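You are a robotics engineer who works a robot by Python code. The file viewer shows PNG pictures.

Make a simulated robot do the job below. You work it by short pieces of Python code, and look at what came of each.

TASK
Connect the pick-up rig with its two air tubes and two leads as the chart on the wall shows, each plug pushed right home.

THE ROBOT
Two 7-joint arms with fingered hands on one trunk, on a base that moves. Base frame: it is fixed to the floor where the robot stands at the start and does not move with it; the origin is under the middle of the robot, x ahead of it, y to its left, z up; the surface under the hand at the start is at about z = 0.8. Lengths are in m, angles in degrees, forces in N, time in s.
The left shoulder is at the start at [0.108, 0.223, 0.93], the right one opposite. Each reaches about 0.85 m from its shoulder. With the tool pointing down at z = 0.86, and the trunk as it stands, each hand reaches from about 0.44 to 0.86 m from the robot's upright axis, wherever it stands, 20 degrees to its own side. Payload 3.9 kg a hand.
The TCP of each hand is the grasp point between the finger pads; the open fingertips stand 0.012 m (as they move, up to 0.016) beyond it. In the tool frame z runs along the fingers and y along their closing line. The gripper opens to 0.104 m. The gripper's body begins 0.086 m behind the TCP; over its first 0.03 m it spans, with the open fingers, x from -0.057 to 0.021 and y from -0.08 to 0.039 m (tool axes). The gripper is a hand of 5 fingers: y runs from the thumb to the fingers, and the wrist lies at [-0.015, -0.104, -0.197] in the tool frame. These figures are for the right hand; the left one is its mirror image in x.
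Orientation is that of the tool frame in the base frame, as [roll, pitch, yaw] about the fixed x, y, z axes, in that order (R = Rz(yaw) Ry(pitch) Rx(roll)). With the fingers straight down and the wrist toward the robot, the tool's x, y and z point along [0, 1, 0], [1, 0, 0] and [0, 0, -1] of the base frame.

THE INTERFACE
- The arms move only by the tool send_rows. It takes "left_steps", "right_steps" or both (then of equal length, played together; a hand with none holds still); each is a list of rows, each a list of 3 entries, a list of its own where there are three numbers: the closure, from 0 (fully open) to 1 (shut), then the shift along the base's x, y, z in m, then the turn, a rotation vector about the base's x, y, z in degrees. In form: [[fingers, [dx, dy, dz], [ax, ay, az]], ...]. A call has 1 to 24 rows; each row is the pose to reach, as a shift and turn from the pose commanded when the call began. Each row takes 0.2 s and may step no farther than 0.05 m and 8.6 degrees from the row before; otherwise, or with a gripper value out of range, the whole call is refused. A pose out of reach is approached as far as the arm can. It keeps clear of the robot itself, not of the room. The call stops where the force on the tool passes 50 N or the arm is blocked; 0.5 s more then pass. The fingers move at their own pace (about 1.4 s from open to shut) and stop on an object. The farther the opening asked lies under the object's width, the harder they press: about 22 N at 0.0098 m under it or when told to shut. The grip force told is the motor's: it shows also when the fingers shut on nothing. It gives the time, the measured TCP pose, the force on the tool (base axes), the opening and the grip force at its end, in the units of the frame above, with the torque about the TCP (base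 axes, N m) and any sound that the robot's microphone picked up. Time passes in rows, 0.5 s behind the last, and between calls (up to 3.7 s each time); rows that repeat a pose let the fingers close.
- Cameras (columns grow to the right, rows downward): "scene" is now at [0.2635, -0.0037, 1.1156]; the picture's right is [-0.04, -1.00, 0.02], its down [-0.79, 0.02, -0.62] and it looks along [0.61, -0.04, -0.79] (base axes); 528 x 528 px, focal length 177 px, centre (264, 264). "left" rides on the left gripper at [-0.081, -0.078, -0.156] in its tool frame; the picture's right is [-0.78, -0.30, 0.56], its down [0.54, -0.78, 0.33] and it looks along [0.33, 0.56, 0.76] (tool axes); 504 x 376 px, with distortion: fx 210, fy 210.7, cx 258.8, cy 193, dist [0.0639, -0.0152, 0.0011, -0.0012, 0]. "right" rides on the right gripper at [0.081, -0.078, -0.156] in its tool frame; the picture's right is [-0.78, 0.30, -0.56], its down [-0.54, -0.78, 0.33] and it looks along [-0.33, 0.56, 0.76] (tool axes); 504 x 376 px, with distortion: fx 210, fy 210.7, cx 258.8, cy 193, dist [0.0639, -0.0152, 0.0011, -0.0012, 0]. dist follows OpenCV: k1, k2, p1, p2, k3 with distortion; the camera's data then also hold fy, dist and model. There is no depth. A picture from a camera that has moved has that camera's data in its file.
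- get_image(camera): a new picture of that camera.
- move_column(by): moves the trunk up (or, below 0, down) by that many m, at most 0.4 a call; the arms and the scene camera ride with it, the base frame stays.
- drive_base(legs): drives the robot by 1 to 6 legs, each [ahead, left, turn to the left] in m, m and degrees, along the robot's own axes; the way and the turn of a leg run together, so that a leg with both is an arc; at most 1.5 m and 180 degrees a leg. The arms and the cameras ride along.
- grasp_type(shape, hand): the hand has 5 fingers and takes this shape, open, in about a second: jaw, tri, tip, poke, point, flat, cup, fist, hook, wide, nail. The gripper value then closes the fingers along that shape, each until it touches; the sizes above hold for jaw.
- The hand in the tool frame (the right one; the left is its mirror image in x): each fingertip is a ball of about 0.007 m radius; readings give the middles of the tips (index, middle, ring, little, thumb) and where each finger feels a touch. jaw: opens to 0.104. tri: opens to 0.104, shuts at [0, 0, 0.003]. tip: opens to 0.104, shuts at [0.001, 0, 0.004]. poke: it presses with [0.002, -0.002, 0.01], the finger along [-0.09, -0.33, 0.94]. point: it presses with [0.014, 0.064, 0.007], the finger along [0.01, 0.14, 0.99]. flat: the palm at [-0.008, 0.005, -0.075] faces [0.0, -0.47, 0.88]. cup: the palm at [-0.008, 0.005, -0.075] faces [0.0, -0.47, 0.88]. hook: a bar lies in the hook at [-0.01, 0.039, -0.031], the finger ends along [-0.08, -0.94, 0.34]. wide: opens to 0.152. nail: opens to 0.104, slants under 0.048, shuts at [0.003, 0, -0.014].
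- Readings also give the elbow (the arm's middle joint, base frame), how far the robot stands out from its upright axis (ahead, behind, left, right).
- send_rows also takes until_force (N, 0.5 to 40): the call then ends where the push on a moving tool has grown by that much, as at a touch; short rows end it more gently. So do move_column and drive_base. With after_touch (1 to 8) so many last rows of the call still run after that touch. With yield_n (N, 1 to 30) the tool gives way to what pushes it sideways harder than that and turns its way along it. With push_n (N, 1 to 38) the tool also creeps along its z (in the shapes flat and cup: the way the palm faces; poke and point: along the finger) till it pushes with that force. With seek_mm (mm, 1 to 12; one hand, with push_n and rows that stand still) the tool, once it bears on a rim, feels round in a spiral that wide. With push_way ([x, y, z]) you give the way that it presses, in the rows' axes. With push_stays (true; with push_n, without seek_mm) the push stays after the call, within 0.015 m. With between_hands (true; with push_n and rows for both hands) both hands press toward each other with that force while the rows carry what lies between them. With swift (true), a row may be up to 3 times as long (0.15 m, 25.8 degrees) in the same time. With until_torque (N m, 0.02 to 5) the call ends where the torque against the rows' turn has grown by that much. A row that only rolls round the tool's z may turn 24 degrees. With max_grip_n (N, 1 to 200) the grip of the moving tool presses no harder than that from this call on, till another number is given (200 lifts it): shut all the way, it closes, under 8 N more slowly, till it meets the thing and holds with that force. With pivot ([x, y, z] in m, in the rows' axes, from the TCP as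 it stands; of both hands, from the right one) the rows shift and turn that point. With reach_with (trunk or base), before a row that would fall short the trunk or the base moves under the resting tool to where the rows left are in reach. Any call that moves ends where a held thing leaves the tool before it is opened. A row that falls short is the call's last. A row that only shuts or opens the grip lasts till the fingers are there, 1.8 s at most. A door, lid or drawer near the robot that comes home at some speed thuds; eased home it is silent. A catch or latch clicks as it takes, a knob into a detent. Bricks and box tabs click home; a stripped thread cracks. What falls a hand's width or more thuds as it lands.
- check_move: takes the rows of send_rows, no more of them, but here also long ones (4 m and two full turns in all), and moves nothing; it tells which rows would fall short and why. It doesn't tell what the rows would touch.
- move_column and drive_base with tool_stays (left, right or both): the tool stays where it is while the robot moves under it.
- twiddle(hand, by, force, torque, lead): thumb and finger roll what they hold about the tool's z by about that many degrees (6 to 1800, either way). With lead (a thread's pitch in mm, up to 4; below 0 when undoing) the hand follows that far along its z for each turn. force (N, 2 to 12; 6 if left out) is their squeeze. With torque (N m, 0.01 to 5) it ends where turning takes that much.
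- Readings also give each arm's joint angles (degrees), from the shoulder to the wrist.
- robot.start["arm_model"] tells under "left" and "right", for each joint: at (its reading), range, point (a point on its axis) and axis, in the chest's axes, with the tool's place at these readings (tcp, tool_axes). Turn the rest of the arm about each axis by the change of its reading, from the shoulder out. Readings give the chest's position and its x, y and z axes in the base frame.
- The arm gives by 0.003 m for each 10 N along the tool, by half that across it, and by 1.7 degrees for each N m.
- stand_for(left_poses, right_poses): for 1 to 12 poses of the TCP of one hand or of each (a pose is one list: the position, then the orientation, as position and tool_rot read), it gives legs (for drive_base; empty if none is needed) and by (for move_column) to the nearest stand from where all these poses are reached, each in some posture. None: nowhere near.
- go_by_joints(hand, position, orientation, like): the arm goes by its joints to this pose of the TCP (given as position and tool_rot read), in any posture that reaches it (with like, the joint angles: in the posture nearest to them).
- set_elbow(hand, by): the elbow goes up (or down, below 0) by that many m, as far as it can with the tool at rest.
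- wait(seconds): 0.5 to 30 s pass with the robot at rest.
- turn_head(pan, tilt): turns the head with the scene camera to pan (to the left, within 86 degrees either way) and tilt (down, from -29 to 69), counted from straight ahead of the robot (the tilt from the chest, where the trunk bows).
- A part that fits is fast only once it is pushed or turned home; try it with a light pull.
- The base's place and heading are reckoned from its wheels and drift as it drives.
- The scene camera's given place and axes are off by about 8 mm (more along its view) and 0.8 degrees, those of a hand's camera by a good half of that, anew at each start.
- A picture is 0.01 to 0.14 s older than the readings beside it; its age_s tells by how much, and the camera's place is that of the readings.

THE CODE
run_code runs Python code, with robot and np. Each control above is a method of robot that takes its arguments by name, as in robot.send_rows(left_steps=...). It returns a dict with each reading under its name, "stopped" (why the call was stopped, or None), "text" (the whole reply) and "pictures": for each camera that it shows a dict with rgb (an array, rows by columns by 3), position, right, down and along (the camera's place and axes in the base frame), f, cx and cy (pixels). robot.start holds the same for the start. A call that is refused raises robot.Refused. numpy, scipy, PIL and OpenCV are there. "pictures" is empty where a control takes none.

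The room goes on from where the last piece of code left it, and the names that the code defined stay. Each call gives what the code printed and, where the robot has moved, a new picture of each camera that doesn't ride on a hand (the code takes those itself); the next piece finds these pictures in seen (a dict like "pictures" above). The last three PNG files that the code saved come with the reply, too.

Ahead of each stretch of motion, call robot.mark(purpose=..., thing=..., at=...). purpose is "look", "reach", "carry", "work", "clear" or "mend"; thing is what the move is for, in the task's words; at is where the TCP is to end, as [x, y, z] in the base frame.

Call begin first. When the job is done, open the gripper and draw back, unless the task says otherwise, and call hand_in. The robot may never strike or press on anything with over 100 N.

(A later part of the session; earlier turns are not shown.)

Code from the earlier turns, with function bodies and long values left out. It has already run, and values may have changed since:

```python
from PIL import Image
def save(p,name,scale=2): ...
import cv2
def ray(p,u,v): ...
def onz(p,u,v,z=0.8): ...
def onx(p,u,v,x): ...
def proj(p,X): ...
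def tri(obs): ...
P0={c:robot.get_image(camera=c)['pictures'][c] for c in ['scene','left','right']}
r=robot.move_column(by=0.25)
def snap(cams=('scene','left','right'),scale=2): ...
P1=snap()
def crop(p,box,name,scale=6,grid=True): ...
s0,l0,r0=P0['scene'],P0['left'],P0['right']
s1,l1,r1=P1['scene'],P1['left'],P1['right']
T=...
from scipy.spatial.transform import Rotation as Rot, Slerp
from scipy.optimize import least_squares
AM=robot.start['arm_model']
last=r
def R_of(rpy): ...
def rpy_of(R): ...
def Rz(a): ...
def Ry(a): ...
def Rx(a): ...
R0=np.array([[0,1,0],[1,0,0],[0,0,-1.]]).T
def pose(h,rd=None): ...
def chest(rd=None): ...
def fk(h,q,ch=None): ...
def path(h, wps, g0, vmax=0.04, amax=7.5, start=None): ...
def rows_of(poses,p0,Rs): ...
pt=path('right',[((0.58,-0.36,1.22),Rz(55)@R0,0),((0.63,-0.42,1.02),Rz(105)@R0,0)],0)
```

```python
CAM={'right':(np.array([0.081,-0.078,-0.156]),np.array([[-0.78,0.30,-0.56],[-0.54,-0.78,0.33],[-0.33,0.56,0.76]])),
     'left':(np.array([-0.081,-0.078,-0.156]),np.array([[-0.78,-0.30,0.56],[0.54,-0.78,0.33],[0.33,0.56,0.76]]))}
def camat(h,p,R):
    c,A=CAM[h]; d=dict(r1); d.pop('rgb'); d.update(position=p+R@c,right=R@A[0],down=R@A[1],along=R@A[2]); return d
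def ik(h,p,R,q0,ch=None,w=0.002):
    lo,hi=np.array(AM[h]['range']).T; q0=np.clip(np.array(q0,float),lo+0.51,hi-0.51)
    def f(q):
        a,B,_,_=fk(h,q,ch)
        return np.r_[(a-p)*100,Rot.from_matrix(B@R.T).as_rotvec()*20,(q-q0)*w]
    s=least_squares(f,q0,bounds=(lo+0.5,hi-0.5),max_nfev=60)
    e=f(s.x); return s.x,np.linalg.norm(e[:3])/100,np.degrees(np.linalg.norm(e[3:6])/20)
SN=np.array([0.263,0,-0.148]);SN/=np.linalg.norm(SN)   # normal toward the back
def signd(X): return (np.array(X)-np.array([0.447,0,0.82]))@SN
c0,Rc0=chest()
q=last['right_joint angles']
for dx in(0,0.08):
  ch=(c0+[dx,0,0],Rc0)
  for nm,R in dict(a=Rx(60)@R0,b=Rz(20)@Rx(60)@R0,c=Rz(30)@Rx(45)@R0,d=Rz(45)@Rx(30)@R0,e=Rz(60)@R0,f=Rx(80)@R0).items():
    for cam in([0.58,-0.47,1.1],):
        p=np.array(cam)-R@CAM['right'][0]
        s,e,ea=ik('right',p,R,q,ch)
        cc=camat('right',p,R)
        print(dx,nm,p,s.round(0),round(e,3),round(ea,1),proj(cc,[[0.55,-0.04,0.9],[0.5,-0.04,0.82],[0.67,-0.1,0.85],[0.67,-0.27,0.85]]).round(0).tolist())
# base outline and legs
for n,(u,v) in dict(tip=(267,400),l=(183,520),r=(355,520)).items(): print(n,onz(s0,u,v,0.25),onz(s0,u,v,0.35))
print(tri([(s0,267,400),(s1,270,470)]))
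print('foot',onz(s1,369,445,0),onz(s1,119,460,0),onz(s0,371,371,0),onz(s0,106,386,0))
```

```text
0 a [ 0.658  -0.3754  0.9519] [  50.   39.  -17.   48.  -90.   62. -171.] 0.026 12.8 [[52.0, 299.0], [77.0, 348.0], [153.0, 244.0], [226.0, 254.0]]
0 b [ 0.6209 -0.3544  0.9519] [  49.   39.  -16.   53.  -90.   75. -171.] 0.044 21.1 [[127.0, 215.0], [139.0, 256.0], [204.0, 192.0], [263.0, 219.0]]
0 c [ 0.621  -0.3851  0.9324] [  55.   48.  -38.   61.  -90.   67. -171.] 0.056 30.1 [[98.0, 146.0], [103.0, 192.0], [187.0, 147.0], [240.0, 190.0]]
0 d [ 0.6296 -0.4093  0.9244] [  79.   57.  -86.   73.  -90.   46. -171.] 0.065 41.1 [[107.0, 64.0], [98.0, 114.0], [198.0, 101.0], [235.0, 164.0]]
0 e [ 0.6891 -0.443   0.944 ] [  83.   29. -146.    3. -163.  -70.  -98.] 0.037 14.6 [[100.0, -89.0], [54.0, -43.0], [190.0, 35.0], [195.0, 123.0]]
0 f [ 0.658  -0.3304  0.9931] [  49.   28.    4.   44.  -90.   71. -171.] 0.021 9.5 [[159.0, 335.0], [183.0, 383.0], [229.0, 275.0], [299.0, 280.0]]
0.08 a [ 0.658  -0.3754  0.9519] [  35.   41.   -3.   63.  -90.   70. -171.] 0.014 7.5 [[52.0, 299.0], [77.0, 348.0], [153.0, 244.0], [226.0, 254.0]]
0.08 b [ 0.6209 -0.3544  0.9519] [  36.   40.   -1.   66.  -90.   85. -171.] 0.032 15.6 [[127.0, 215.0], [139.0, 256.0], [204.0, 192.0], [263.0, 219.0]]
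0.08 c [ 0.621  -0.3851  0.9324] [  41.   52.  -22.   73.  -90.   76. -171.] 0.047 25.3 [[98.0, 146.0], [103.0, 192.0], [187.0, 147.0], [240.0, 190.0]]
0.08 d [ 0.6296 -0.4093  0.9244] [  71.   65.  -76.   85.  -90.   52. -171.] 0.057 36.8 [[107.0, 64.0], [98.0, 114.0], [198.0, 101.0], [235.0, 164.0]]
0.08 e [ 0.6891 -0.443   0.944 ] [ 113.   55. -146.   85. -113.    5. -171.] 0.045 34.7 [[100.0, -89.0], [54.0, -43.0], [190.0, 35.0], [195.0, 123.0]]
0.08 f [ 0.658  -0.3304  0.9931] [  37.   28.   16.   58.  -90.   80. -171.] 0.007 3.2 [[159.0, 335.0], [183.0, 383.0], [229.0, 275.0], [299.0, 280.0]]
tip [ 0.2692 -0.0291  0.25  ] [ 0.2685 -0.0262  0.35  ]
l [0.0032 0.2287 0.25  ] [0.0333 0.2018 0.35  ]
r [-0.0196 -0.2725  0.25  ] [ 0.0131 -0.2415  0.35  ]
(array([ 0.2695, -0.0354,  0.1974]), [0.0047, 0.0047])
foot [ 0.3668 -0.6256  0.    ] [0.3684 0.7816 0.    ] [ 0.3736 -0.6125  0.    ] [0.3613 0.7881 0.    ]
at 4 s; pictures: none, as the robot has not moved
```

```python
q=last['left_joint angles']
for dx in(0,0.08):
  ch=(c0+[dx,0,0],Rc0)
  for nm,R in dict(a=Rx(-60)@R0,b=Rz(-20)@Rx(-60)@R0,c=Rz(-30)@Rx(-45)@R0,d=Rz(-45)@Rx(-30)@R0,e=Rz(-60)@R0,f=Rx(-80)@R0,g=Rz(-20)@Rx(-70)@R0).items():
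    for cam in([0.58,0.36,1.1],):
        p=np.array(cam)-R@CAM['left'][0]
        s,e,ea=ik('left',p,R,q,ch)
        cc=camat('left',p,R)
        print(dx,nm,p,s.round(0),round(e,3),round(ea,1),proj(cc,[[0.55,-0.04,0.9],[0.5,-0.04,0.82],[0.67,-0.1,0.85],[0.67,0.05,0.85],[0.78,0.25,0.82]]).round(0).tolist())
```

```text
0 a [0.658  0.2654 0.9519] [ 57.  33. -34.  39. 109. -58.  -7.] 0.0 0.0 [[455.0, 303.0], [430.0, 354.0], [393.0, 239.0], [342.0, 247.0], [214.0, 207.0]]
0 b [0.6209 0.2444 0.9519] [ 72.  23. -45.   8. 119. -82. -30.] 0.002 0.6 [[385.0, 220.0], [373.0, 263.0], [335.0, 183.0], [296.0, 200.0], [163.0, 194.0]]
0 c [0.621  0.2751 0.9324] [ 75.  24. -61.   7. 121. -82. -41.] 0.01 3.1 [[413.0, 153.0], [409.0, 200.0], [351.0, 130.0], [314.0, 160.0], [187.0, 190.0]]
0 d [0.6296 0.2993 0.9244] [ 77.  22. -39.   7.  89. -84. -56.] 0.018 5.9 [[407.0, 74.0], [416.0, 124.0], [334.0, 76.0], [308.0, 121.0], [198.0, 195.0]]
0 e [0.6891 0.333  0.944 ] [ 83.  21. -70.   7. 109. -71. -81.] 0.019 5.8 [[419.0, -74.0], [466.0, -28.0], [329.0, -2.0], [326.0, 64.0], [262.0, 195.0]]
0 f [0.658  0.2204 0.9931] [ 52.  27. -22.  40. 116. -60.  -3.] 0.0 0.0 [[351.0, 338.0], [326.0, 389.0], [312.0, 274.0], [269.0, 277.0], [142.0, 216.0]]
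0 g [0.6126 0.2216 0.9705] [ 69.  22. -34.  10. 116. -85. -25.] 0.0 0.1 [[345.0, 239.0], [332.0, 280.0], [304.0, 200.0], [266.0, 213.0], [124.0, 195.0]]
0.08 a [0.658  0.2654 0.9519] [ 39.  47. -31.  71. 110. -50.   6.] 0.0 0.0 [[455.0, 303.0], [430.0, 354.0], [393.0, 239.0], [342.0, 247.0], [214.0, 207.0]]
0.08 b [0.6209 0.2444 0.9519] [ 46.  43. -33.  60. 117. -70.  -9.] 0.0 0.0 [[385.0, 220.0], [373.0, 263.0], [335.0, 183.0], [296.0, 200.0], [163.0, 194.0]]
0.08 c [0.621  0.2751 0.9324] [ 55.  43. -43.  53. 112. -77. -22.] 0.0 0.0 [[413.0, 153.0], [409.0, 200.0], [351.0, 130.0], [314.0, 160.0], [187.0, 190.0]]
0.08 d [0.6296 0.2993 0.9244] [ 64.  39. -49.  44. 106. -84. -40.] 0.0 0.0 [[407.0, 74.0], [416.0, 124.0], [334.0, 76.0], [308.0, 121.0], [198.0, 195.0]]
0.08 e [0.6891 0.333  0.944 ] [ 72.  39. -56.  45.  97. -75. -62.] 0.0 0.0 [[419.0, -74.0], [466.0, -28.0], [329.0, -2.0], [326.0, 64.0], [262.0, 195.0]]
0.08 f [0.658  0.2204 0.9931] [ 32.  34. -13.  71. 111. -55.  10.] 0.0 0.0 [[351.0, 338.0], [326.0, 389.0], [312.0, 274.0], [269.0, 277.0], [142.0, 216.0]]
0.08 g [0.6126 0.2216 0.9705] [ 42.  40. -27.  62. 119. -72.  -4.] 0.0 0.0 [[345.0, 239.0], [332.0, 280.0], [304.0, 200.0], [266.0, 213.0], [124.0, 195.0]]
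at 4 s; pictures: none, as the robot has not moved
```

```python
GR={'left':0.0,'right':0.0}
CMD={h:pose(h) for h in('left','right')}
def brief(rd,hs=('left','right')):
    for h in hs:
        print(h,'p',rd[h+'_position'],'rot',rd[h+'_tool_rot'],'F',rd[h+'_force'],'T',rd[h+'_ft_torque'],'w',rd[h+'_grip_width'],'ff',rd[h+'_finger_force'],'q',rd[h+'_joint angles'])
    known=('time','stopped','text','pictures','trunk travel left (down, up)','robot x, y, heading','stands out','chest position','chest axes','head pan, tilt')
    ex={k:v for k,v in rd.items() if k not in known and not any(k==h+'_'+s for h in('left','right') for s in('position','tool_rot','force','ft_torque','grip_width','finger_force','shape','fingertips','joint angles','elbow'))}
    print('t',rd['time'],'stopped',rd['stopped'],ex)
def move(h,wps,vmax=0.04,amax=7.5,check=True,**kw):
    global last
    poses=path(h,wps,GR[h],vmax,amax,start=CMD[h])
    return play(h,poses,check,**kw)
def play(h,poses,check=True,**kw):
    global last
    for i in range(0,len(poses),24):
        ch=poses[i:i+24]; rows=rows_of(ch,*CMD[h])
        if check:
            t=robot.check_move(**{h+'_steps':rows})['text']
            if 'fall short' in t and 'would fall short' in t:
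                print('CHECK:',t); return None
        last=robot.send_rows(**{h+'_steps':rows},**kw)
        GR[h]=ch[-1][2]
        if last['stopped'] or kw.get('push_n') or kw.get('yield_n'):
            CMD[h]=pose(h)
            if last['stopped']: break
        else: CMD[h]=(ch[-1][0],ch[-1][1])
    brief(last,(h,)); return last
def smooth(poses,start,n=2):
    # round the corners of a polyline of poses
    P=np.array([start[0]]+[p for p,R,g in poses])
    for _ in range(n):
        Q=P.copy(); Q[1:-1]=0.25*P[:-2]+0.5*P[1:-1]+0.25*P[2:]; P=Q
    return [(P[i+1],R,g) for i,(p,R,g) in enumerate(poses)]
Rl=Rz(-20)@Rx(-65)@R0
robot.mark(purpose="look",thing="back of the roller track card and the rig's sockets",at=[0.60,0.29,1.0])
ps=smooth(path('left',[((0.52,0.31,1.18),Rz(-10)@Rx(-35)@R0,0),((0.60,0.29,1.0),Rl,0)],0,start=CMD['left']),CMD['left'])
rr=play('left',ps)
if rr: print(rr['text'][-300:])
P2=snap(('left',))
```

```text
left p [0.5992, 0.2922, 1.0046] rot [179.6, 65.0, 69.6] F [-0.5, -0.8, -0.5] T [0.02, -0.01, -0.01] w 0.1035 ff 0.0 q [70.5, 34.4, -52.0, 21.0, 130.9, -85.2, -21.5]
t 6.9 stopped None {"left joints allow a turn about the tool's z of": [0.0, -80.0]}
of: [0.0, -80.0]
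trunk travel left (down, up): [-0.325, 0.066]
robot x, y, heading: [0.0002, -0.0018, 0.1]
stands out: [0.685, 0.352, 0.557, 0.416]
chest position: [-0.0234, 0.0008, 1.2092]
chest axes: [[0.9998, 0.0, -0.0204], [0.0, 1.0, -0.001], [0.0204, 0.001, 0.9998]]
head pan, tilt: [-2.5, 31.7]
at 7 s; pictures: scene, left.png
```

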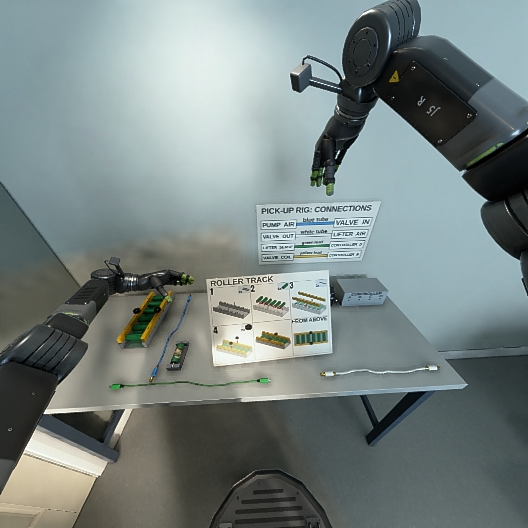

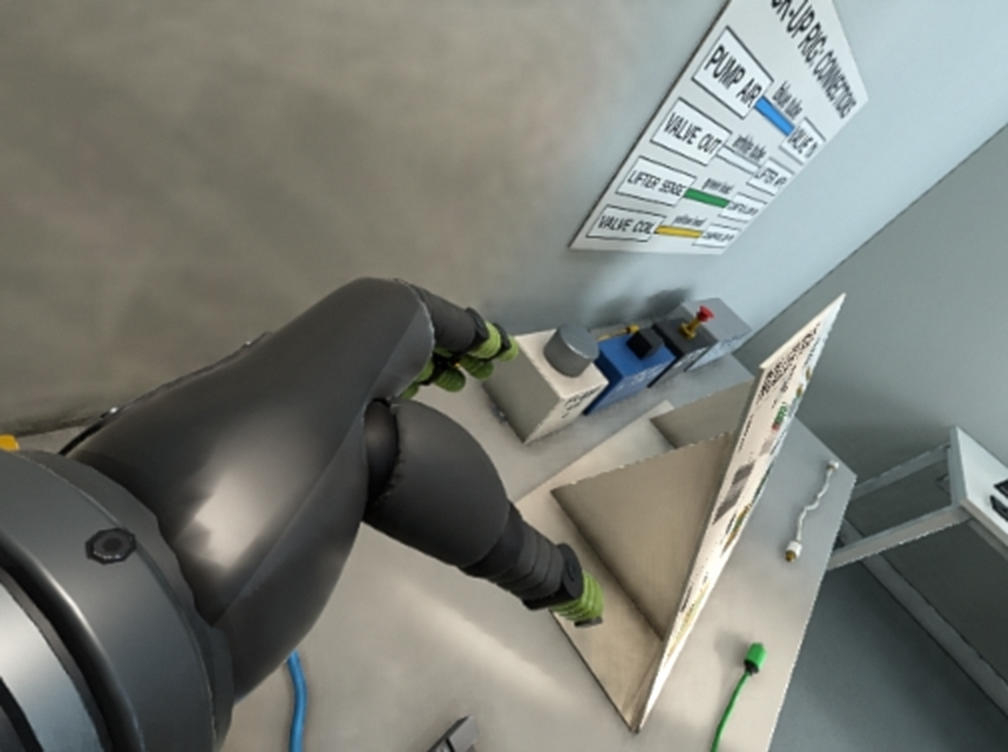

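```python
l2=P2['left']
crop(l2,(230,130,440,376),'a.png',5)
crop(l2,(250,140,390,240),'b.png',9)
for n,(u,v) in dict(baseBL=(256,250),baseBR=(333,200),baseFL=(317,366),gus1=(275,245),gus2=(325,209),pumpFL=(263,221),pumpFR=(289,207)).items(): print(n,onz(l2,u,v,0.815))
```

```text
baseBL [0.622 0.153 0.815]
baseBR [ 0.6416 -0.2257  0.815 ]
baseFL [0.4283 0.1756 0.815 ]
gus1 [0.6117 0.1034 0.815 ]
gus2 [ 0.6282 -0.1499  0.815 ]
pumpFL [0.67   0.0912 0.815 ]
pumpFR [ 0.6768 -0.0168  0.815 ]
at 7 s; pictures: a.png, b.png
```

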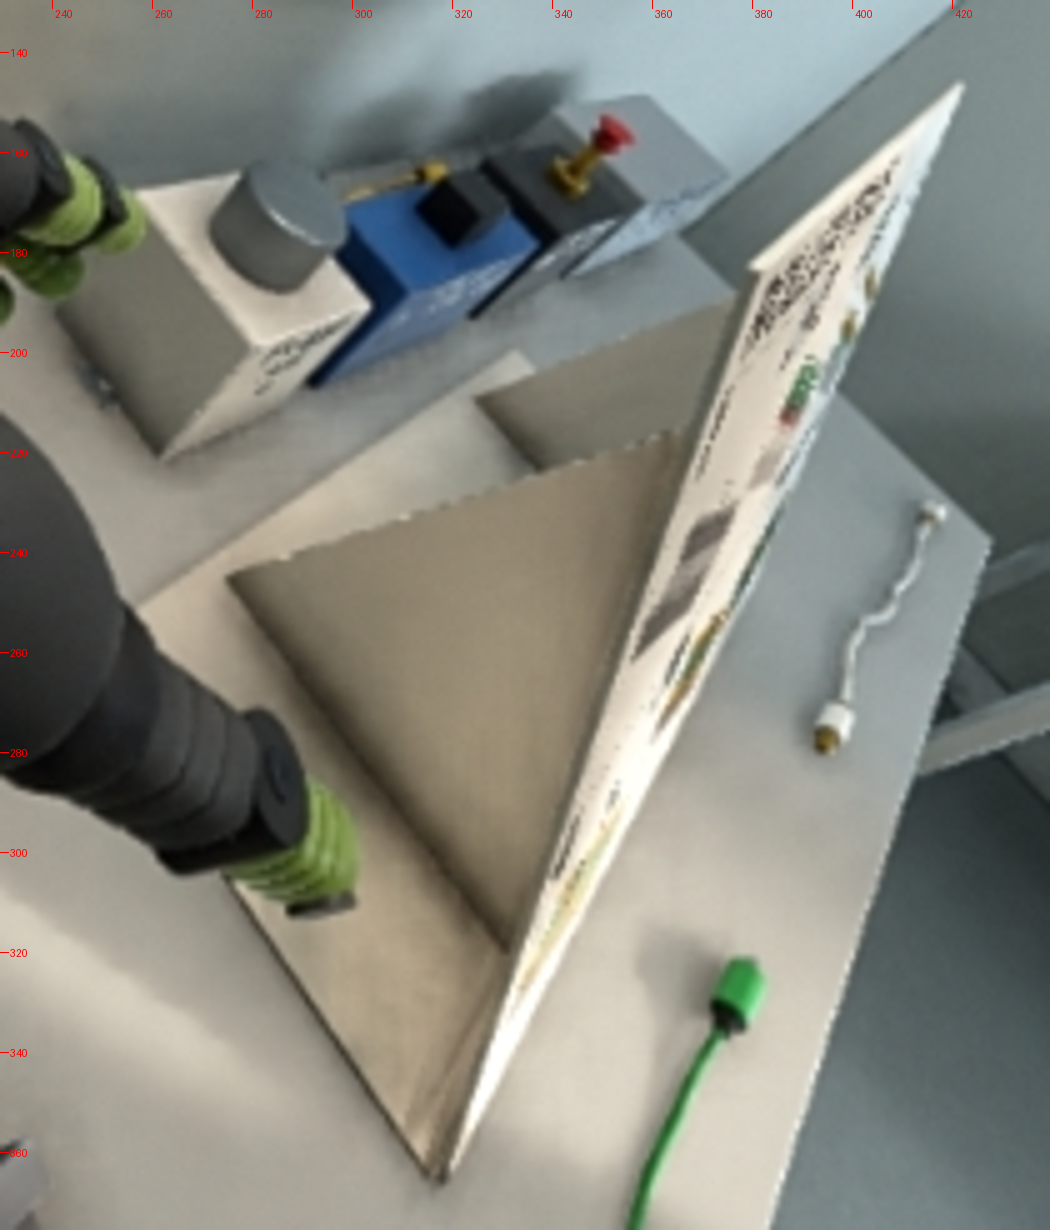

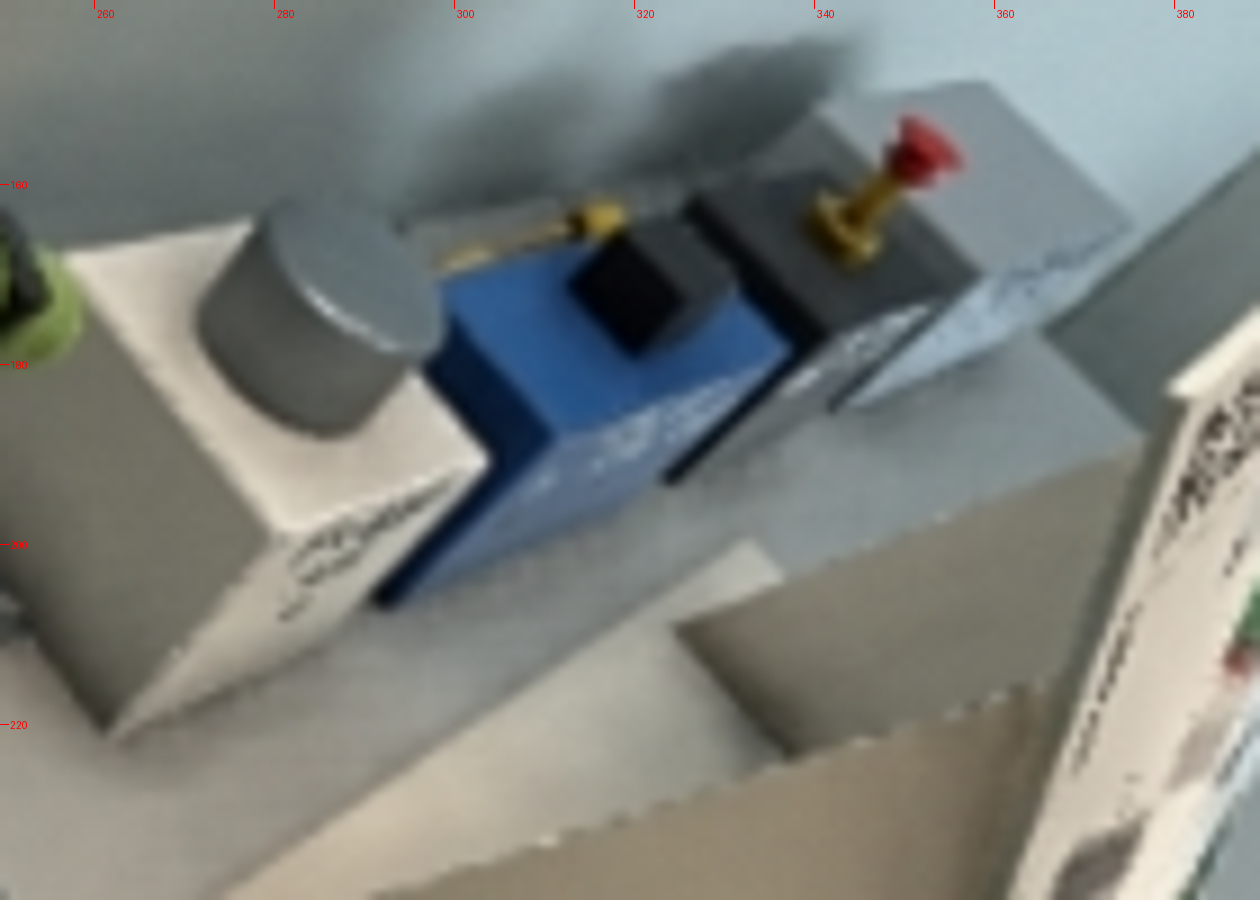

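```python
robot.mark(purpose="look",thing="a free place for the card stand",at=[0.60,0.29,1.0])
last=robot.turn_head(pan=-60,tilt=35)
P3=snap(('scene',))
s3=P3['scene']
print({k:v for k,v in s3.items() if k!='rgb'})
```

```text
{'position': array([ 0.0508, -0.0824,  1.4302]), 'right': array([-0.8655, -0.5007,  0.0182]), 'down': array([-0.3045,  0.4968, -0.8127]), 'along': array([ 0.3978, -0.7089, -0.5824]), 'f': 176.9, 'cx': 264.0, 'cy': 264.0, 'age_s': 0.03}
at 9 s; pictures: scene, scene.png
```

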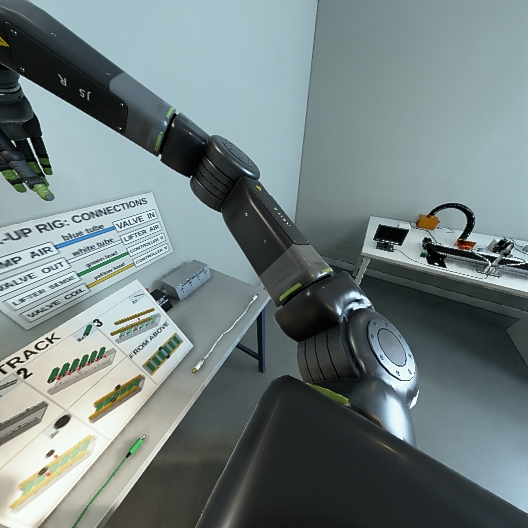

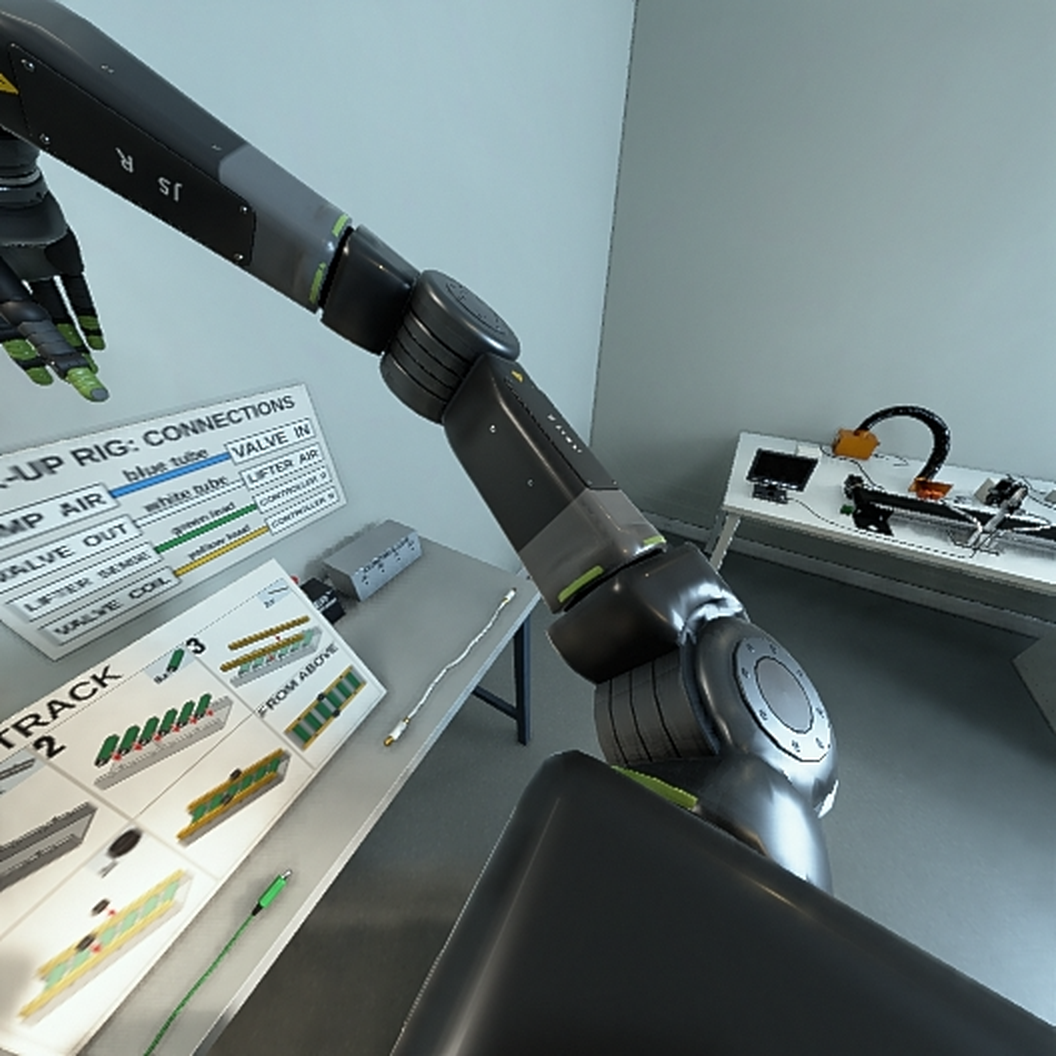

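```python
T['signTL'].append((l2,380.5,183)); T['signTR'].append((l2,422,146.5)); T['signBL'].append((l2,317,366)); T['signTR'].append((s3,137.5,279.5)); T['signBR'].append((s3,193,346.5))
for n in('signTL','signTR','signBL','signBR'): print(n,*tri(T[n]))
print('tableFR',tri([(s1,467,385),(l2,427.5,237.5),(s3,270,296)]))
print('tableBR',tri([(l2,365.5,176.5)]+[(s0,468,197)]), onz(l2,365.5,176.5,0.815),onz(s3,210,267,0.815))
for n,(u,v) in dict(a=(282,555/2),b=(284,556/2)).items(): pass
print('rollerholder',[onz(l1,u,v,0.82) for u,v in[(325,249),(336,243),(351,273),(340,279)]])
print('tray',[onz(s1,u,v,0.85) for u,v in[(50,342),(77,342),(44,383),(7,383)]])
print('track',[onz(s1,u,v,0.82) for u,v in[(119,347),(149,348),(175,300)]])
ch=(c0+[0.12,0,0],Rc0)
Rs=Rz(3)@Ry(29.4)@R0
q=last['right_joint angles']
for p in[(0.61,-0.035,1.12),(0.565,-0.035,1.04),(0.55,-0.3,1.05),(0.55,-0.58,1.05)]:
    q,e,ea=ik('right',np.array(p),Rs,q,ch); print(p,q.round(0),round(e,4),round(ea,1),fk('right',q,ch)[2][[3,5]])
```

```text
signTL [0.575  0.1734 1.0716] [0.0027, 0.0035, 0.0046, 0.0008, 0.001]
signTR [ 0.5991 -0.2447  1.0748] [0.0082, 0.0101, 0.0076, 0.0036, 0.0128]
signBL [0.4276 0.1636 0.8072] [0.0051, 0.0043, 0.007, 0.0022, 0.0061]
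signBR [ 0.4467 -0.253   0.8195] [0.0065, 0.0079, 0.0123, 0.0091, 0.0144]
tableFR (array([ 0.3324, -0.6513,  0.7985]), [0.0137, 0.002, 0.0145])
tableBR (array([ 0.67  , -0.5658,  0.8463]), [0.0163, 0.0163]) [ 0.672  -0.6115  0.815 ] [ 0.7223 -0.6423  0.815 ]
rollerholder [array([0.5149, 0.3154, 0.82  ]), array([0.5163, 0.2744, 0.82  ]), array([0.4217, 0.2789, 0.82  ]), array([0.4187, 0.3167, 0.82  ])]
tray [array([0.5184, 0.7525, 0.85  ]), array([0.5143, 0.6551, 0.85  ]), array([0.3796, 0.6403, 0.85  ]), array([0.3843, 0.7503, 0.85  ])]
track [array([0.5079, 0.5164, 0.82  ]), array([0.4991, 0.4033, 0.82  ]), array([0.7478, 0.4017, 0.82  ])]
(0.61, -0.035, 1.12) [ 100.   15.  -79.   73.  -92.  101. -125.] 0.0 0.0 [[ 0.4504 -0.29    1.2625]
 [ 0.6165 -0.0497  1.3431]]
(0.565, -0.035, 1.04) [  92.   21.  -82.   90.  -96.   95. -115.] 0.0 0.0 [[ 0.4465 -0.3221  1.2185]
 [ 0.5715 -0.0497  1.2631]]
(0.55, -0.3, 1.05) [  92.   59.  -79.  100.  -92.   95. -143.] 0.0 0.0 [[ 0.3192 -0.4935  1.2139]
 [ 0.5565 -0.3147  1.2731]]
(0.55, -0.58, 1.05) [ 123.   74. -121.   77.  -90.   81. -171.] 0.0243 12.8 [[ 0.2316 -0.5321  1.257 ]
 [ 0.5342 -0.544   1.2695]]
at 9 s; pictures: none, as the robot has not moved
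```

```python
robot.mark(purpose="clear",thing="left hand away from the card stand",at=[0.30,0.52,1.10])
ps=smooth(path('left',[((0.50,0.38,1.06),Rz(-35)@Rx(-40)@R0,0),((0.30,0.52,1.10),Rz(-50)@R0,0)],0,start=CMD['left']),CMD['left'])
rr=play('left',ps)
if rr:
    robot.mark(purpose="reach",thing="card stand in front of the rig",at=[0.566,-0.159,1.342])
    last=robot.turn_head(pan=0,tilt=40)
    last=robot.drive_base(legs=[[0.12,-0.18,0]],tool_stays='right')
    print(last['text'])
    CMD={h:pose(h) for h in('left','right')}
    P4=snap()
```

```text
left p [0.2966, 0.5186, 1.103] rot [-179.9, -0.4, 40.1] F [0.4, 0.5, 0.3] T [0.03, 0.02, -0.02] w 0.1035 ff 0.1 q [69.7, 106.2, -59.3, 95.7, 127.9, -79.5, -58.7]
t 11.9 stopped None {"left joints allow a turn about the tool's z of": [50.0, -240.0]}
time: 18.9
left_position: [0.416, 0.3357, 1.1016]
left_tool_rot: [-179.9, -0.3, 39.8]
left_force: [-0.5, -0.2, -0.3]
left_ft_torque: [0.0, 0.01, -0.01]
left_grip_width: 0.1035
left_finger_force: 0.0
left_shape: jaw
left_fingertips: [[-0.0068, 0.0581, 0.0032], [0.01, 0.0585, 0.0039], [0.0281, 0.0597, 0.0001], [0.0423, 0.0566, -0.0194], [0.001, -0.0585, 0.0022]]
left_joint angles: [69.7, 106.2, -59.3, 95.9, 127.9, -79.4, -58.5]
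left_elbow: [0.0664, 0.3611, 1.2492]
right_position: [0.5605, -0.1615, 1.3434]
right_tool_rot: [179.9, 0.1, 89.7]
right_force: [-0.2, -0.7, 0.6]
right_ft_torque: [0.03, 0.01, -0.01]
right_grip_width: 0.1038
right_finger_force: 0.1
right_shape: jaw
right_fingertips: [[0.0059, 0.0572, 0.003], [-0.0107, 0.0589, 0.0045], [-0.0279, 0.0593, -0.0009], [-0.0428, 0.0578, -0.0202], [0.0006, -0.0589, 0.0018]]
right_joint angles: [124.4, 9.2, -72.1, 78.1, -97.4, 106.2, -112.8]
right_elbow: [0.4008, -0.439, 1.397]
trunk travel left (down, up): [-0.327, 0.065]
robot x, y, heading: [0.1167, -0.1785, -0.3]
stands out: [0.52, 0.351, 0.665, 0.326]
chest position: [0.0917, -0.1778, 1.2132]
chest axes: [[0.9999, -0.0049, -0.0165], [0.0048, 1.0, -0.0026], [0.0165, 0.0025, 0.9999]]
head pan, tilt: [-0.1, 40.0]
at 19 s; pictures: scene, scene.png, left.png, right.png
```

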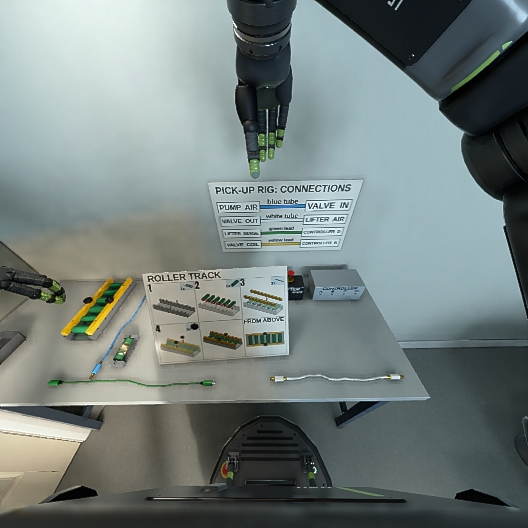

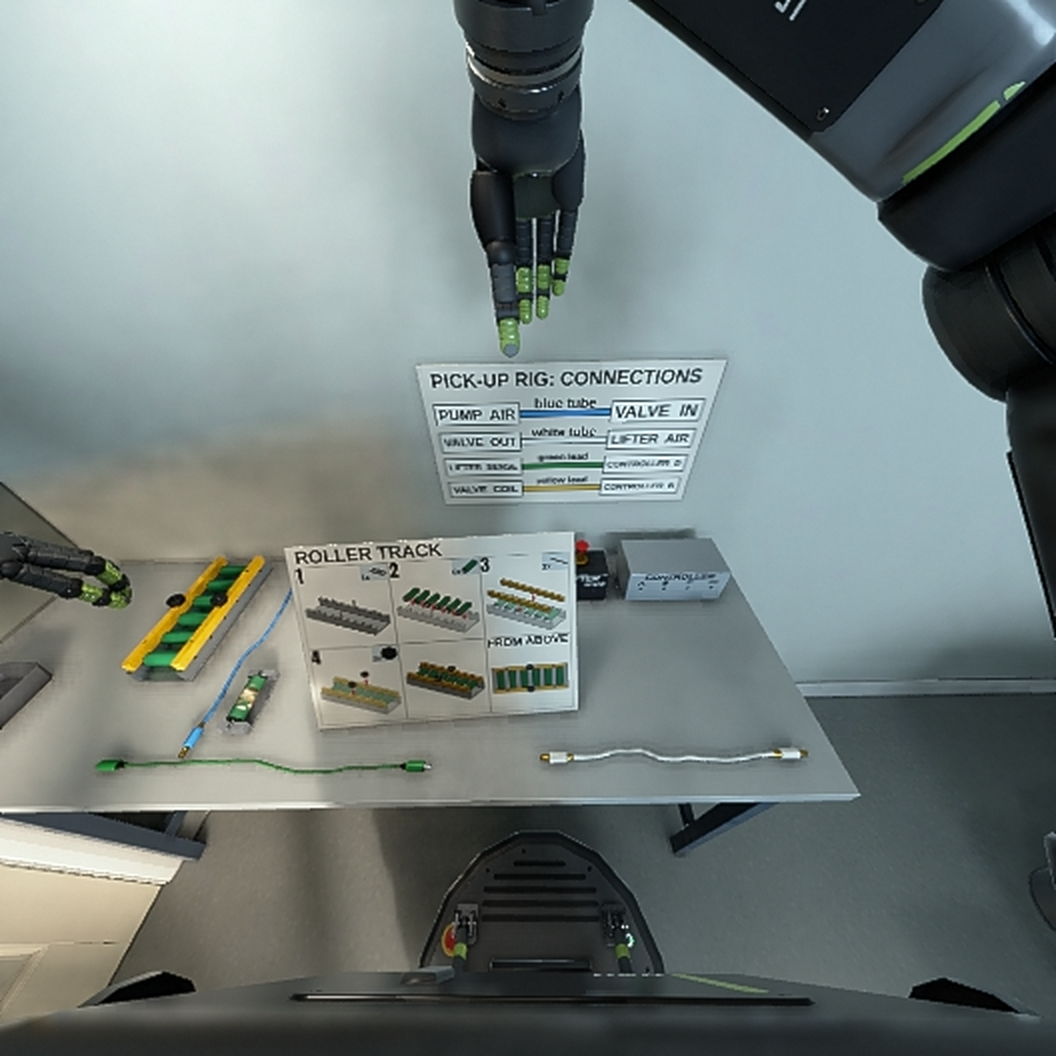

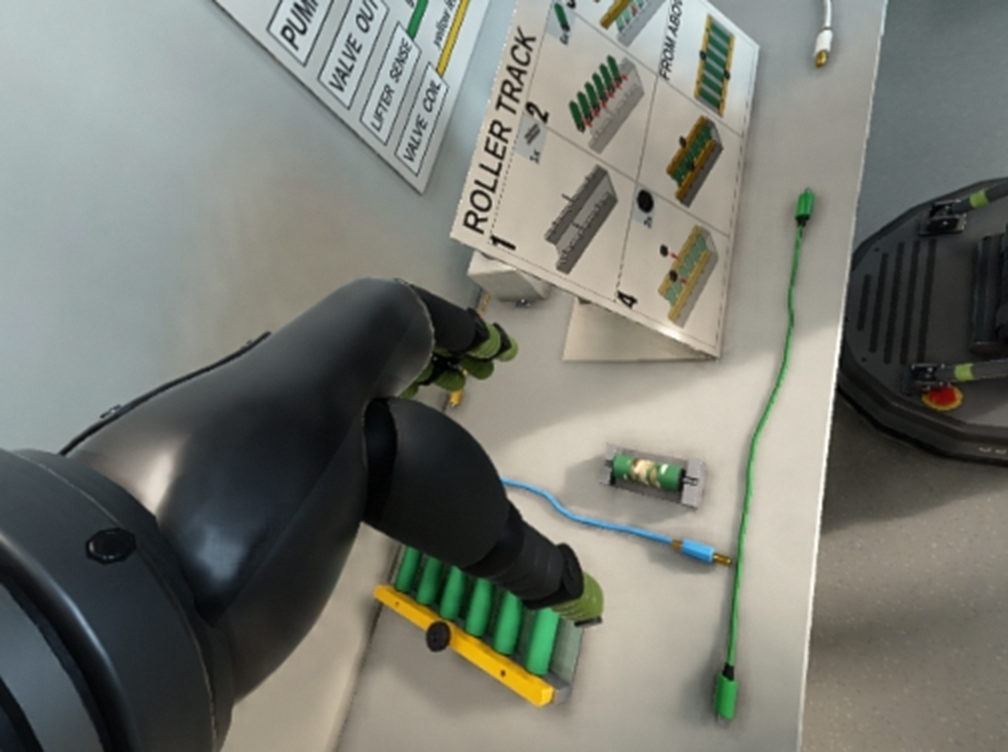

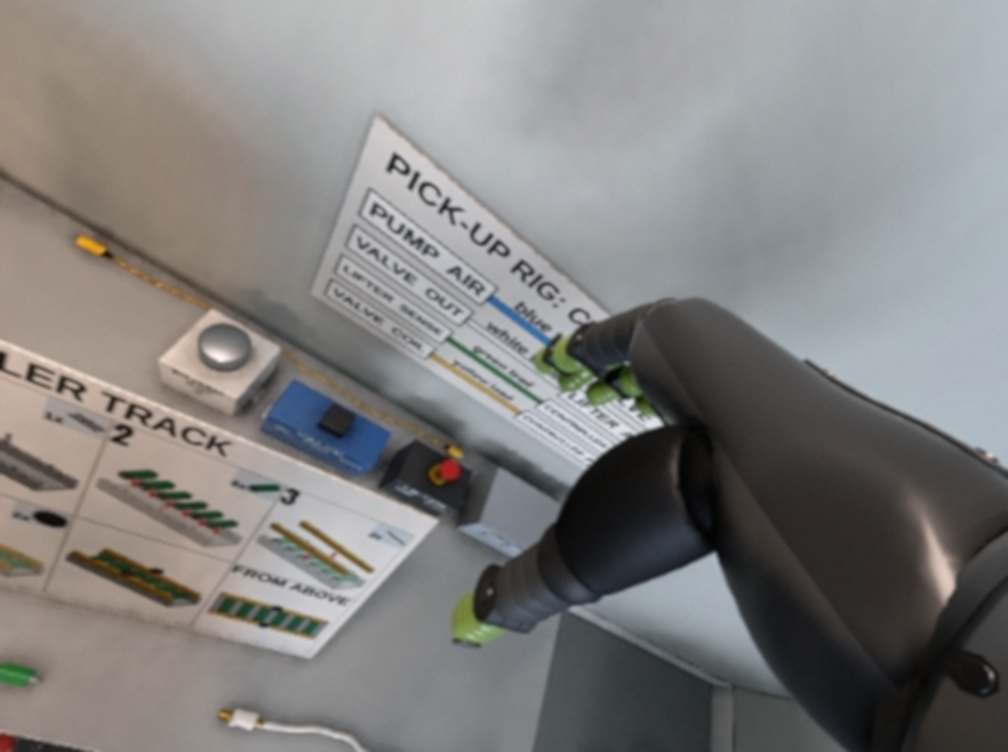

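```python
from PIL import ImageDraw
s4,l4,r4=P4['scene'],P4['left'],P4['right']
V=dict(s0=s0,l0=l0,r0=r0,s1=s1,l1=l1,r1=r1,l2=l2,s3=s3,s4=s4,l4=l4,r4=r4)
def patches(items,name,half=10,scale=6,cols=9):
    n=len(items); W=(2*half+1)*scale; rows=(n+cols-1)//cols
    out=Image.new('RGB',(cols*(W+3),rows*(W+3)),(0,0,0))
    for i,(lab,p,u,v) in enumerate(items):
        M=np.array([[1/scale,0,u-(W-1)/2/scale],[0,1/scale,v-(W-1)/2/scale]])
        a=cv2.warpAffine(np.ascontiguousarray(p['rgb']).astype(np.uint8),M,(W,W),flags=cv2.INTER_CUBIC|cv2.WARP_INVERSE_MAP)
        im=Image.fromarray(a); d=ImageDraw.Draw(im); c=(W-1)/2
        for a0,a1 in(((c-14,c),(c-5,c)),((c+5,c),(c+14,c)),((c,c-14),(c,c-5)),((c,c+5),(c,c+14))): d.line([a0,a1],fill=(255,0,0))
        d.text((2,2),lab,fill=(255,0,255)); out.paste(im,((i%cols)*(W+3),(i//cols)*(W+3)))
    out.save(name)
def rect(p,O,U,Vv,w,h,res):
    # picture of the plane O+a*U+b*V, a in 0..w, b in 0..h
    a,b=np.meshgrid(np.arange(0,w,res),np.arange(0,h,res))
    X=np.array(O)+a[...,None]*np.array(U)+b[...,None]*np.array(Vv)
    uv=proj(p,X.reshape(-1,3)).reshape(*a.shape,2).astype(np.float32)
    dep=(X-np.array(p['position']))@np.array(p['along'])
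    cosang=dep/np.linalg.norm(X-np.array(p['position']),axis=2)
    uv[cosang<0.45]=-100
    return cv2.remap(np.ascontiguousarray(p['rgb']).astype(np.uint8),uv[...,0],uv[...,1],cv2.INTER_CUBIC)
ims=[rect(V[k],[0.807,0.05,1.25],[0,-1,0],[0,0,-1],0.6,0.32,0.0015) for k in V]
while len(ims)%3: ims.append(np.zeros_like(ims[0]))
Image.fromarray(np.vstack([np.hstack(ims[i:i+3]) for i in range(0,len(ims),3)])).save('a.png')
TL,TR,BL=np.array([0.575,0.1734,1.0716]),np.array([0.598,-0.2447,1.0716]),np.array([0.428,0.165,0.81])
U=(TR-TL)/np.linalg.norm(TR-TL); Vv=(BL-TL)/np.linalg.norm(BL-TL)
ims=[rect(V[k],TL-0.02*U-0.02*Vv,U,Vv,0.46,0.34,0.0012) for k in V]
while len(ims)%3: ims.append(np.zeros_like(ims[0]))
Image.fromarray(np.vstack([np.hstack(ims[i:i+3]) for i in range(0,len(ims),3)])).save('b.png')
```

```text
at 19 s; pictures: a.png, b.png
```

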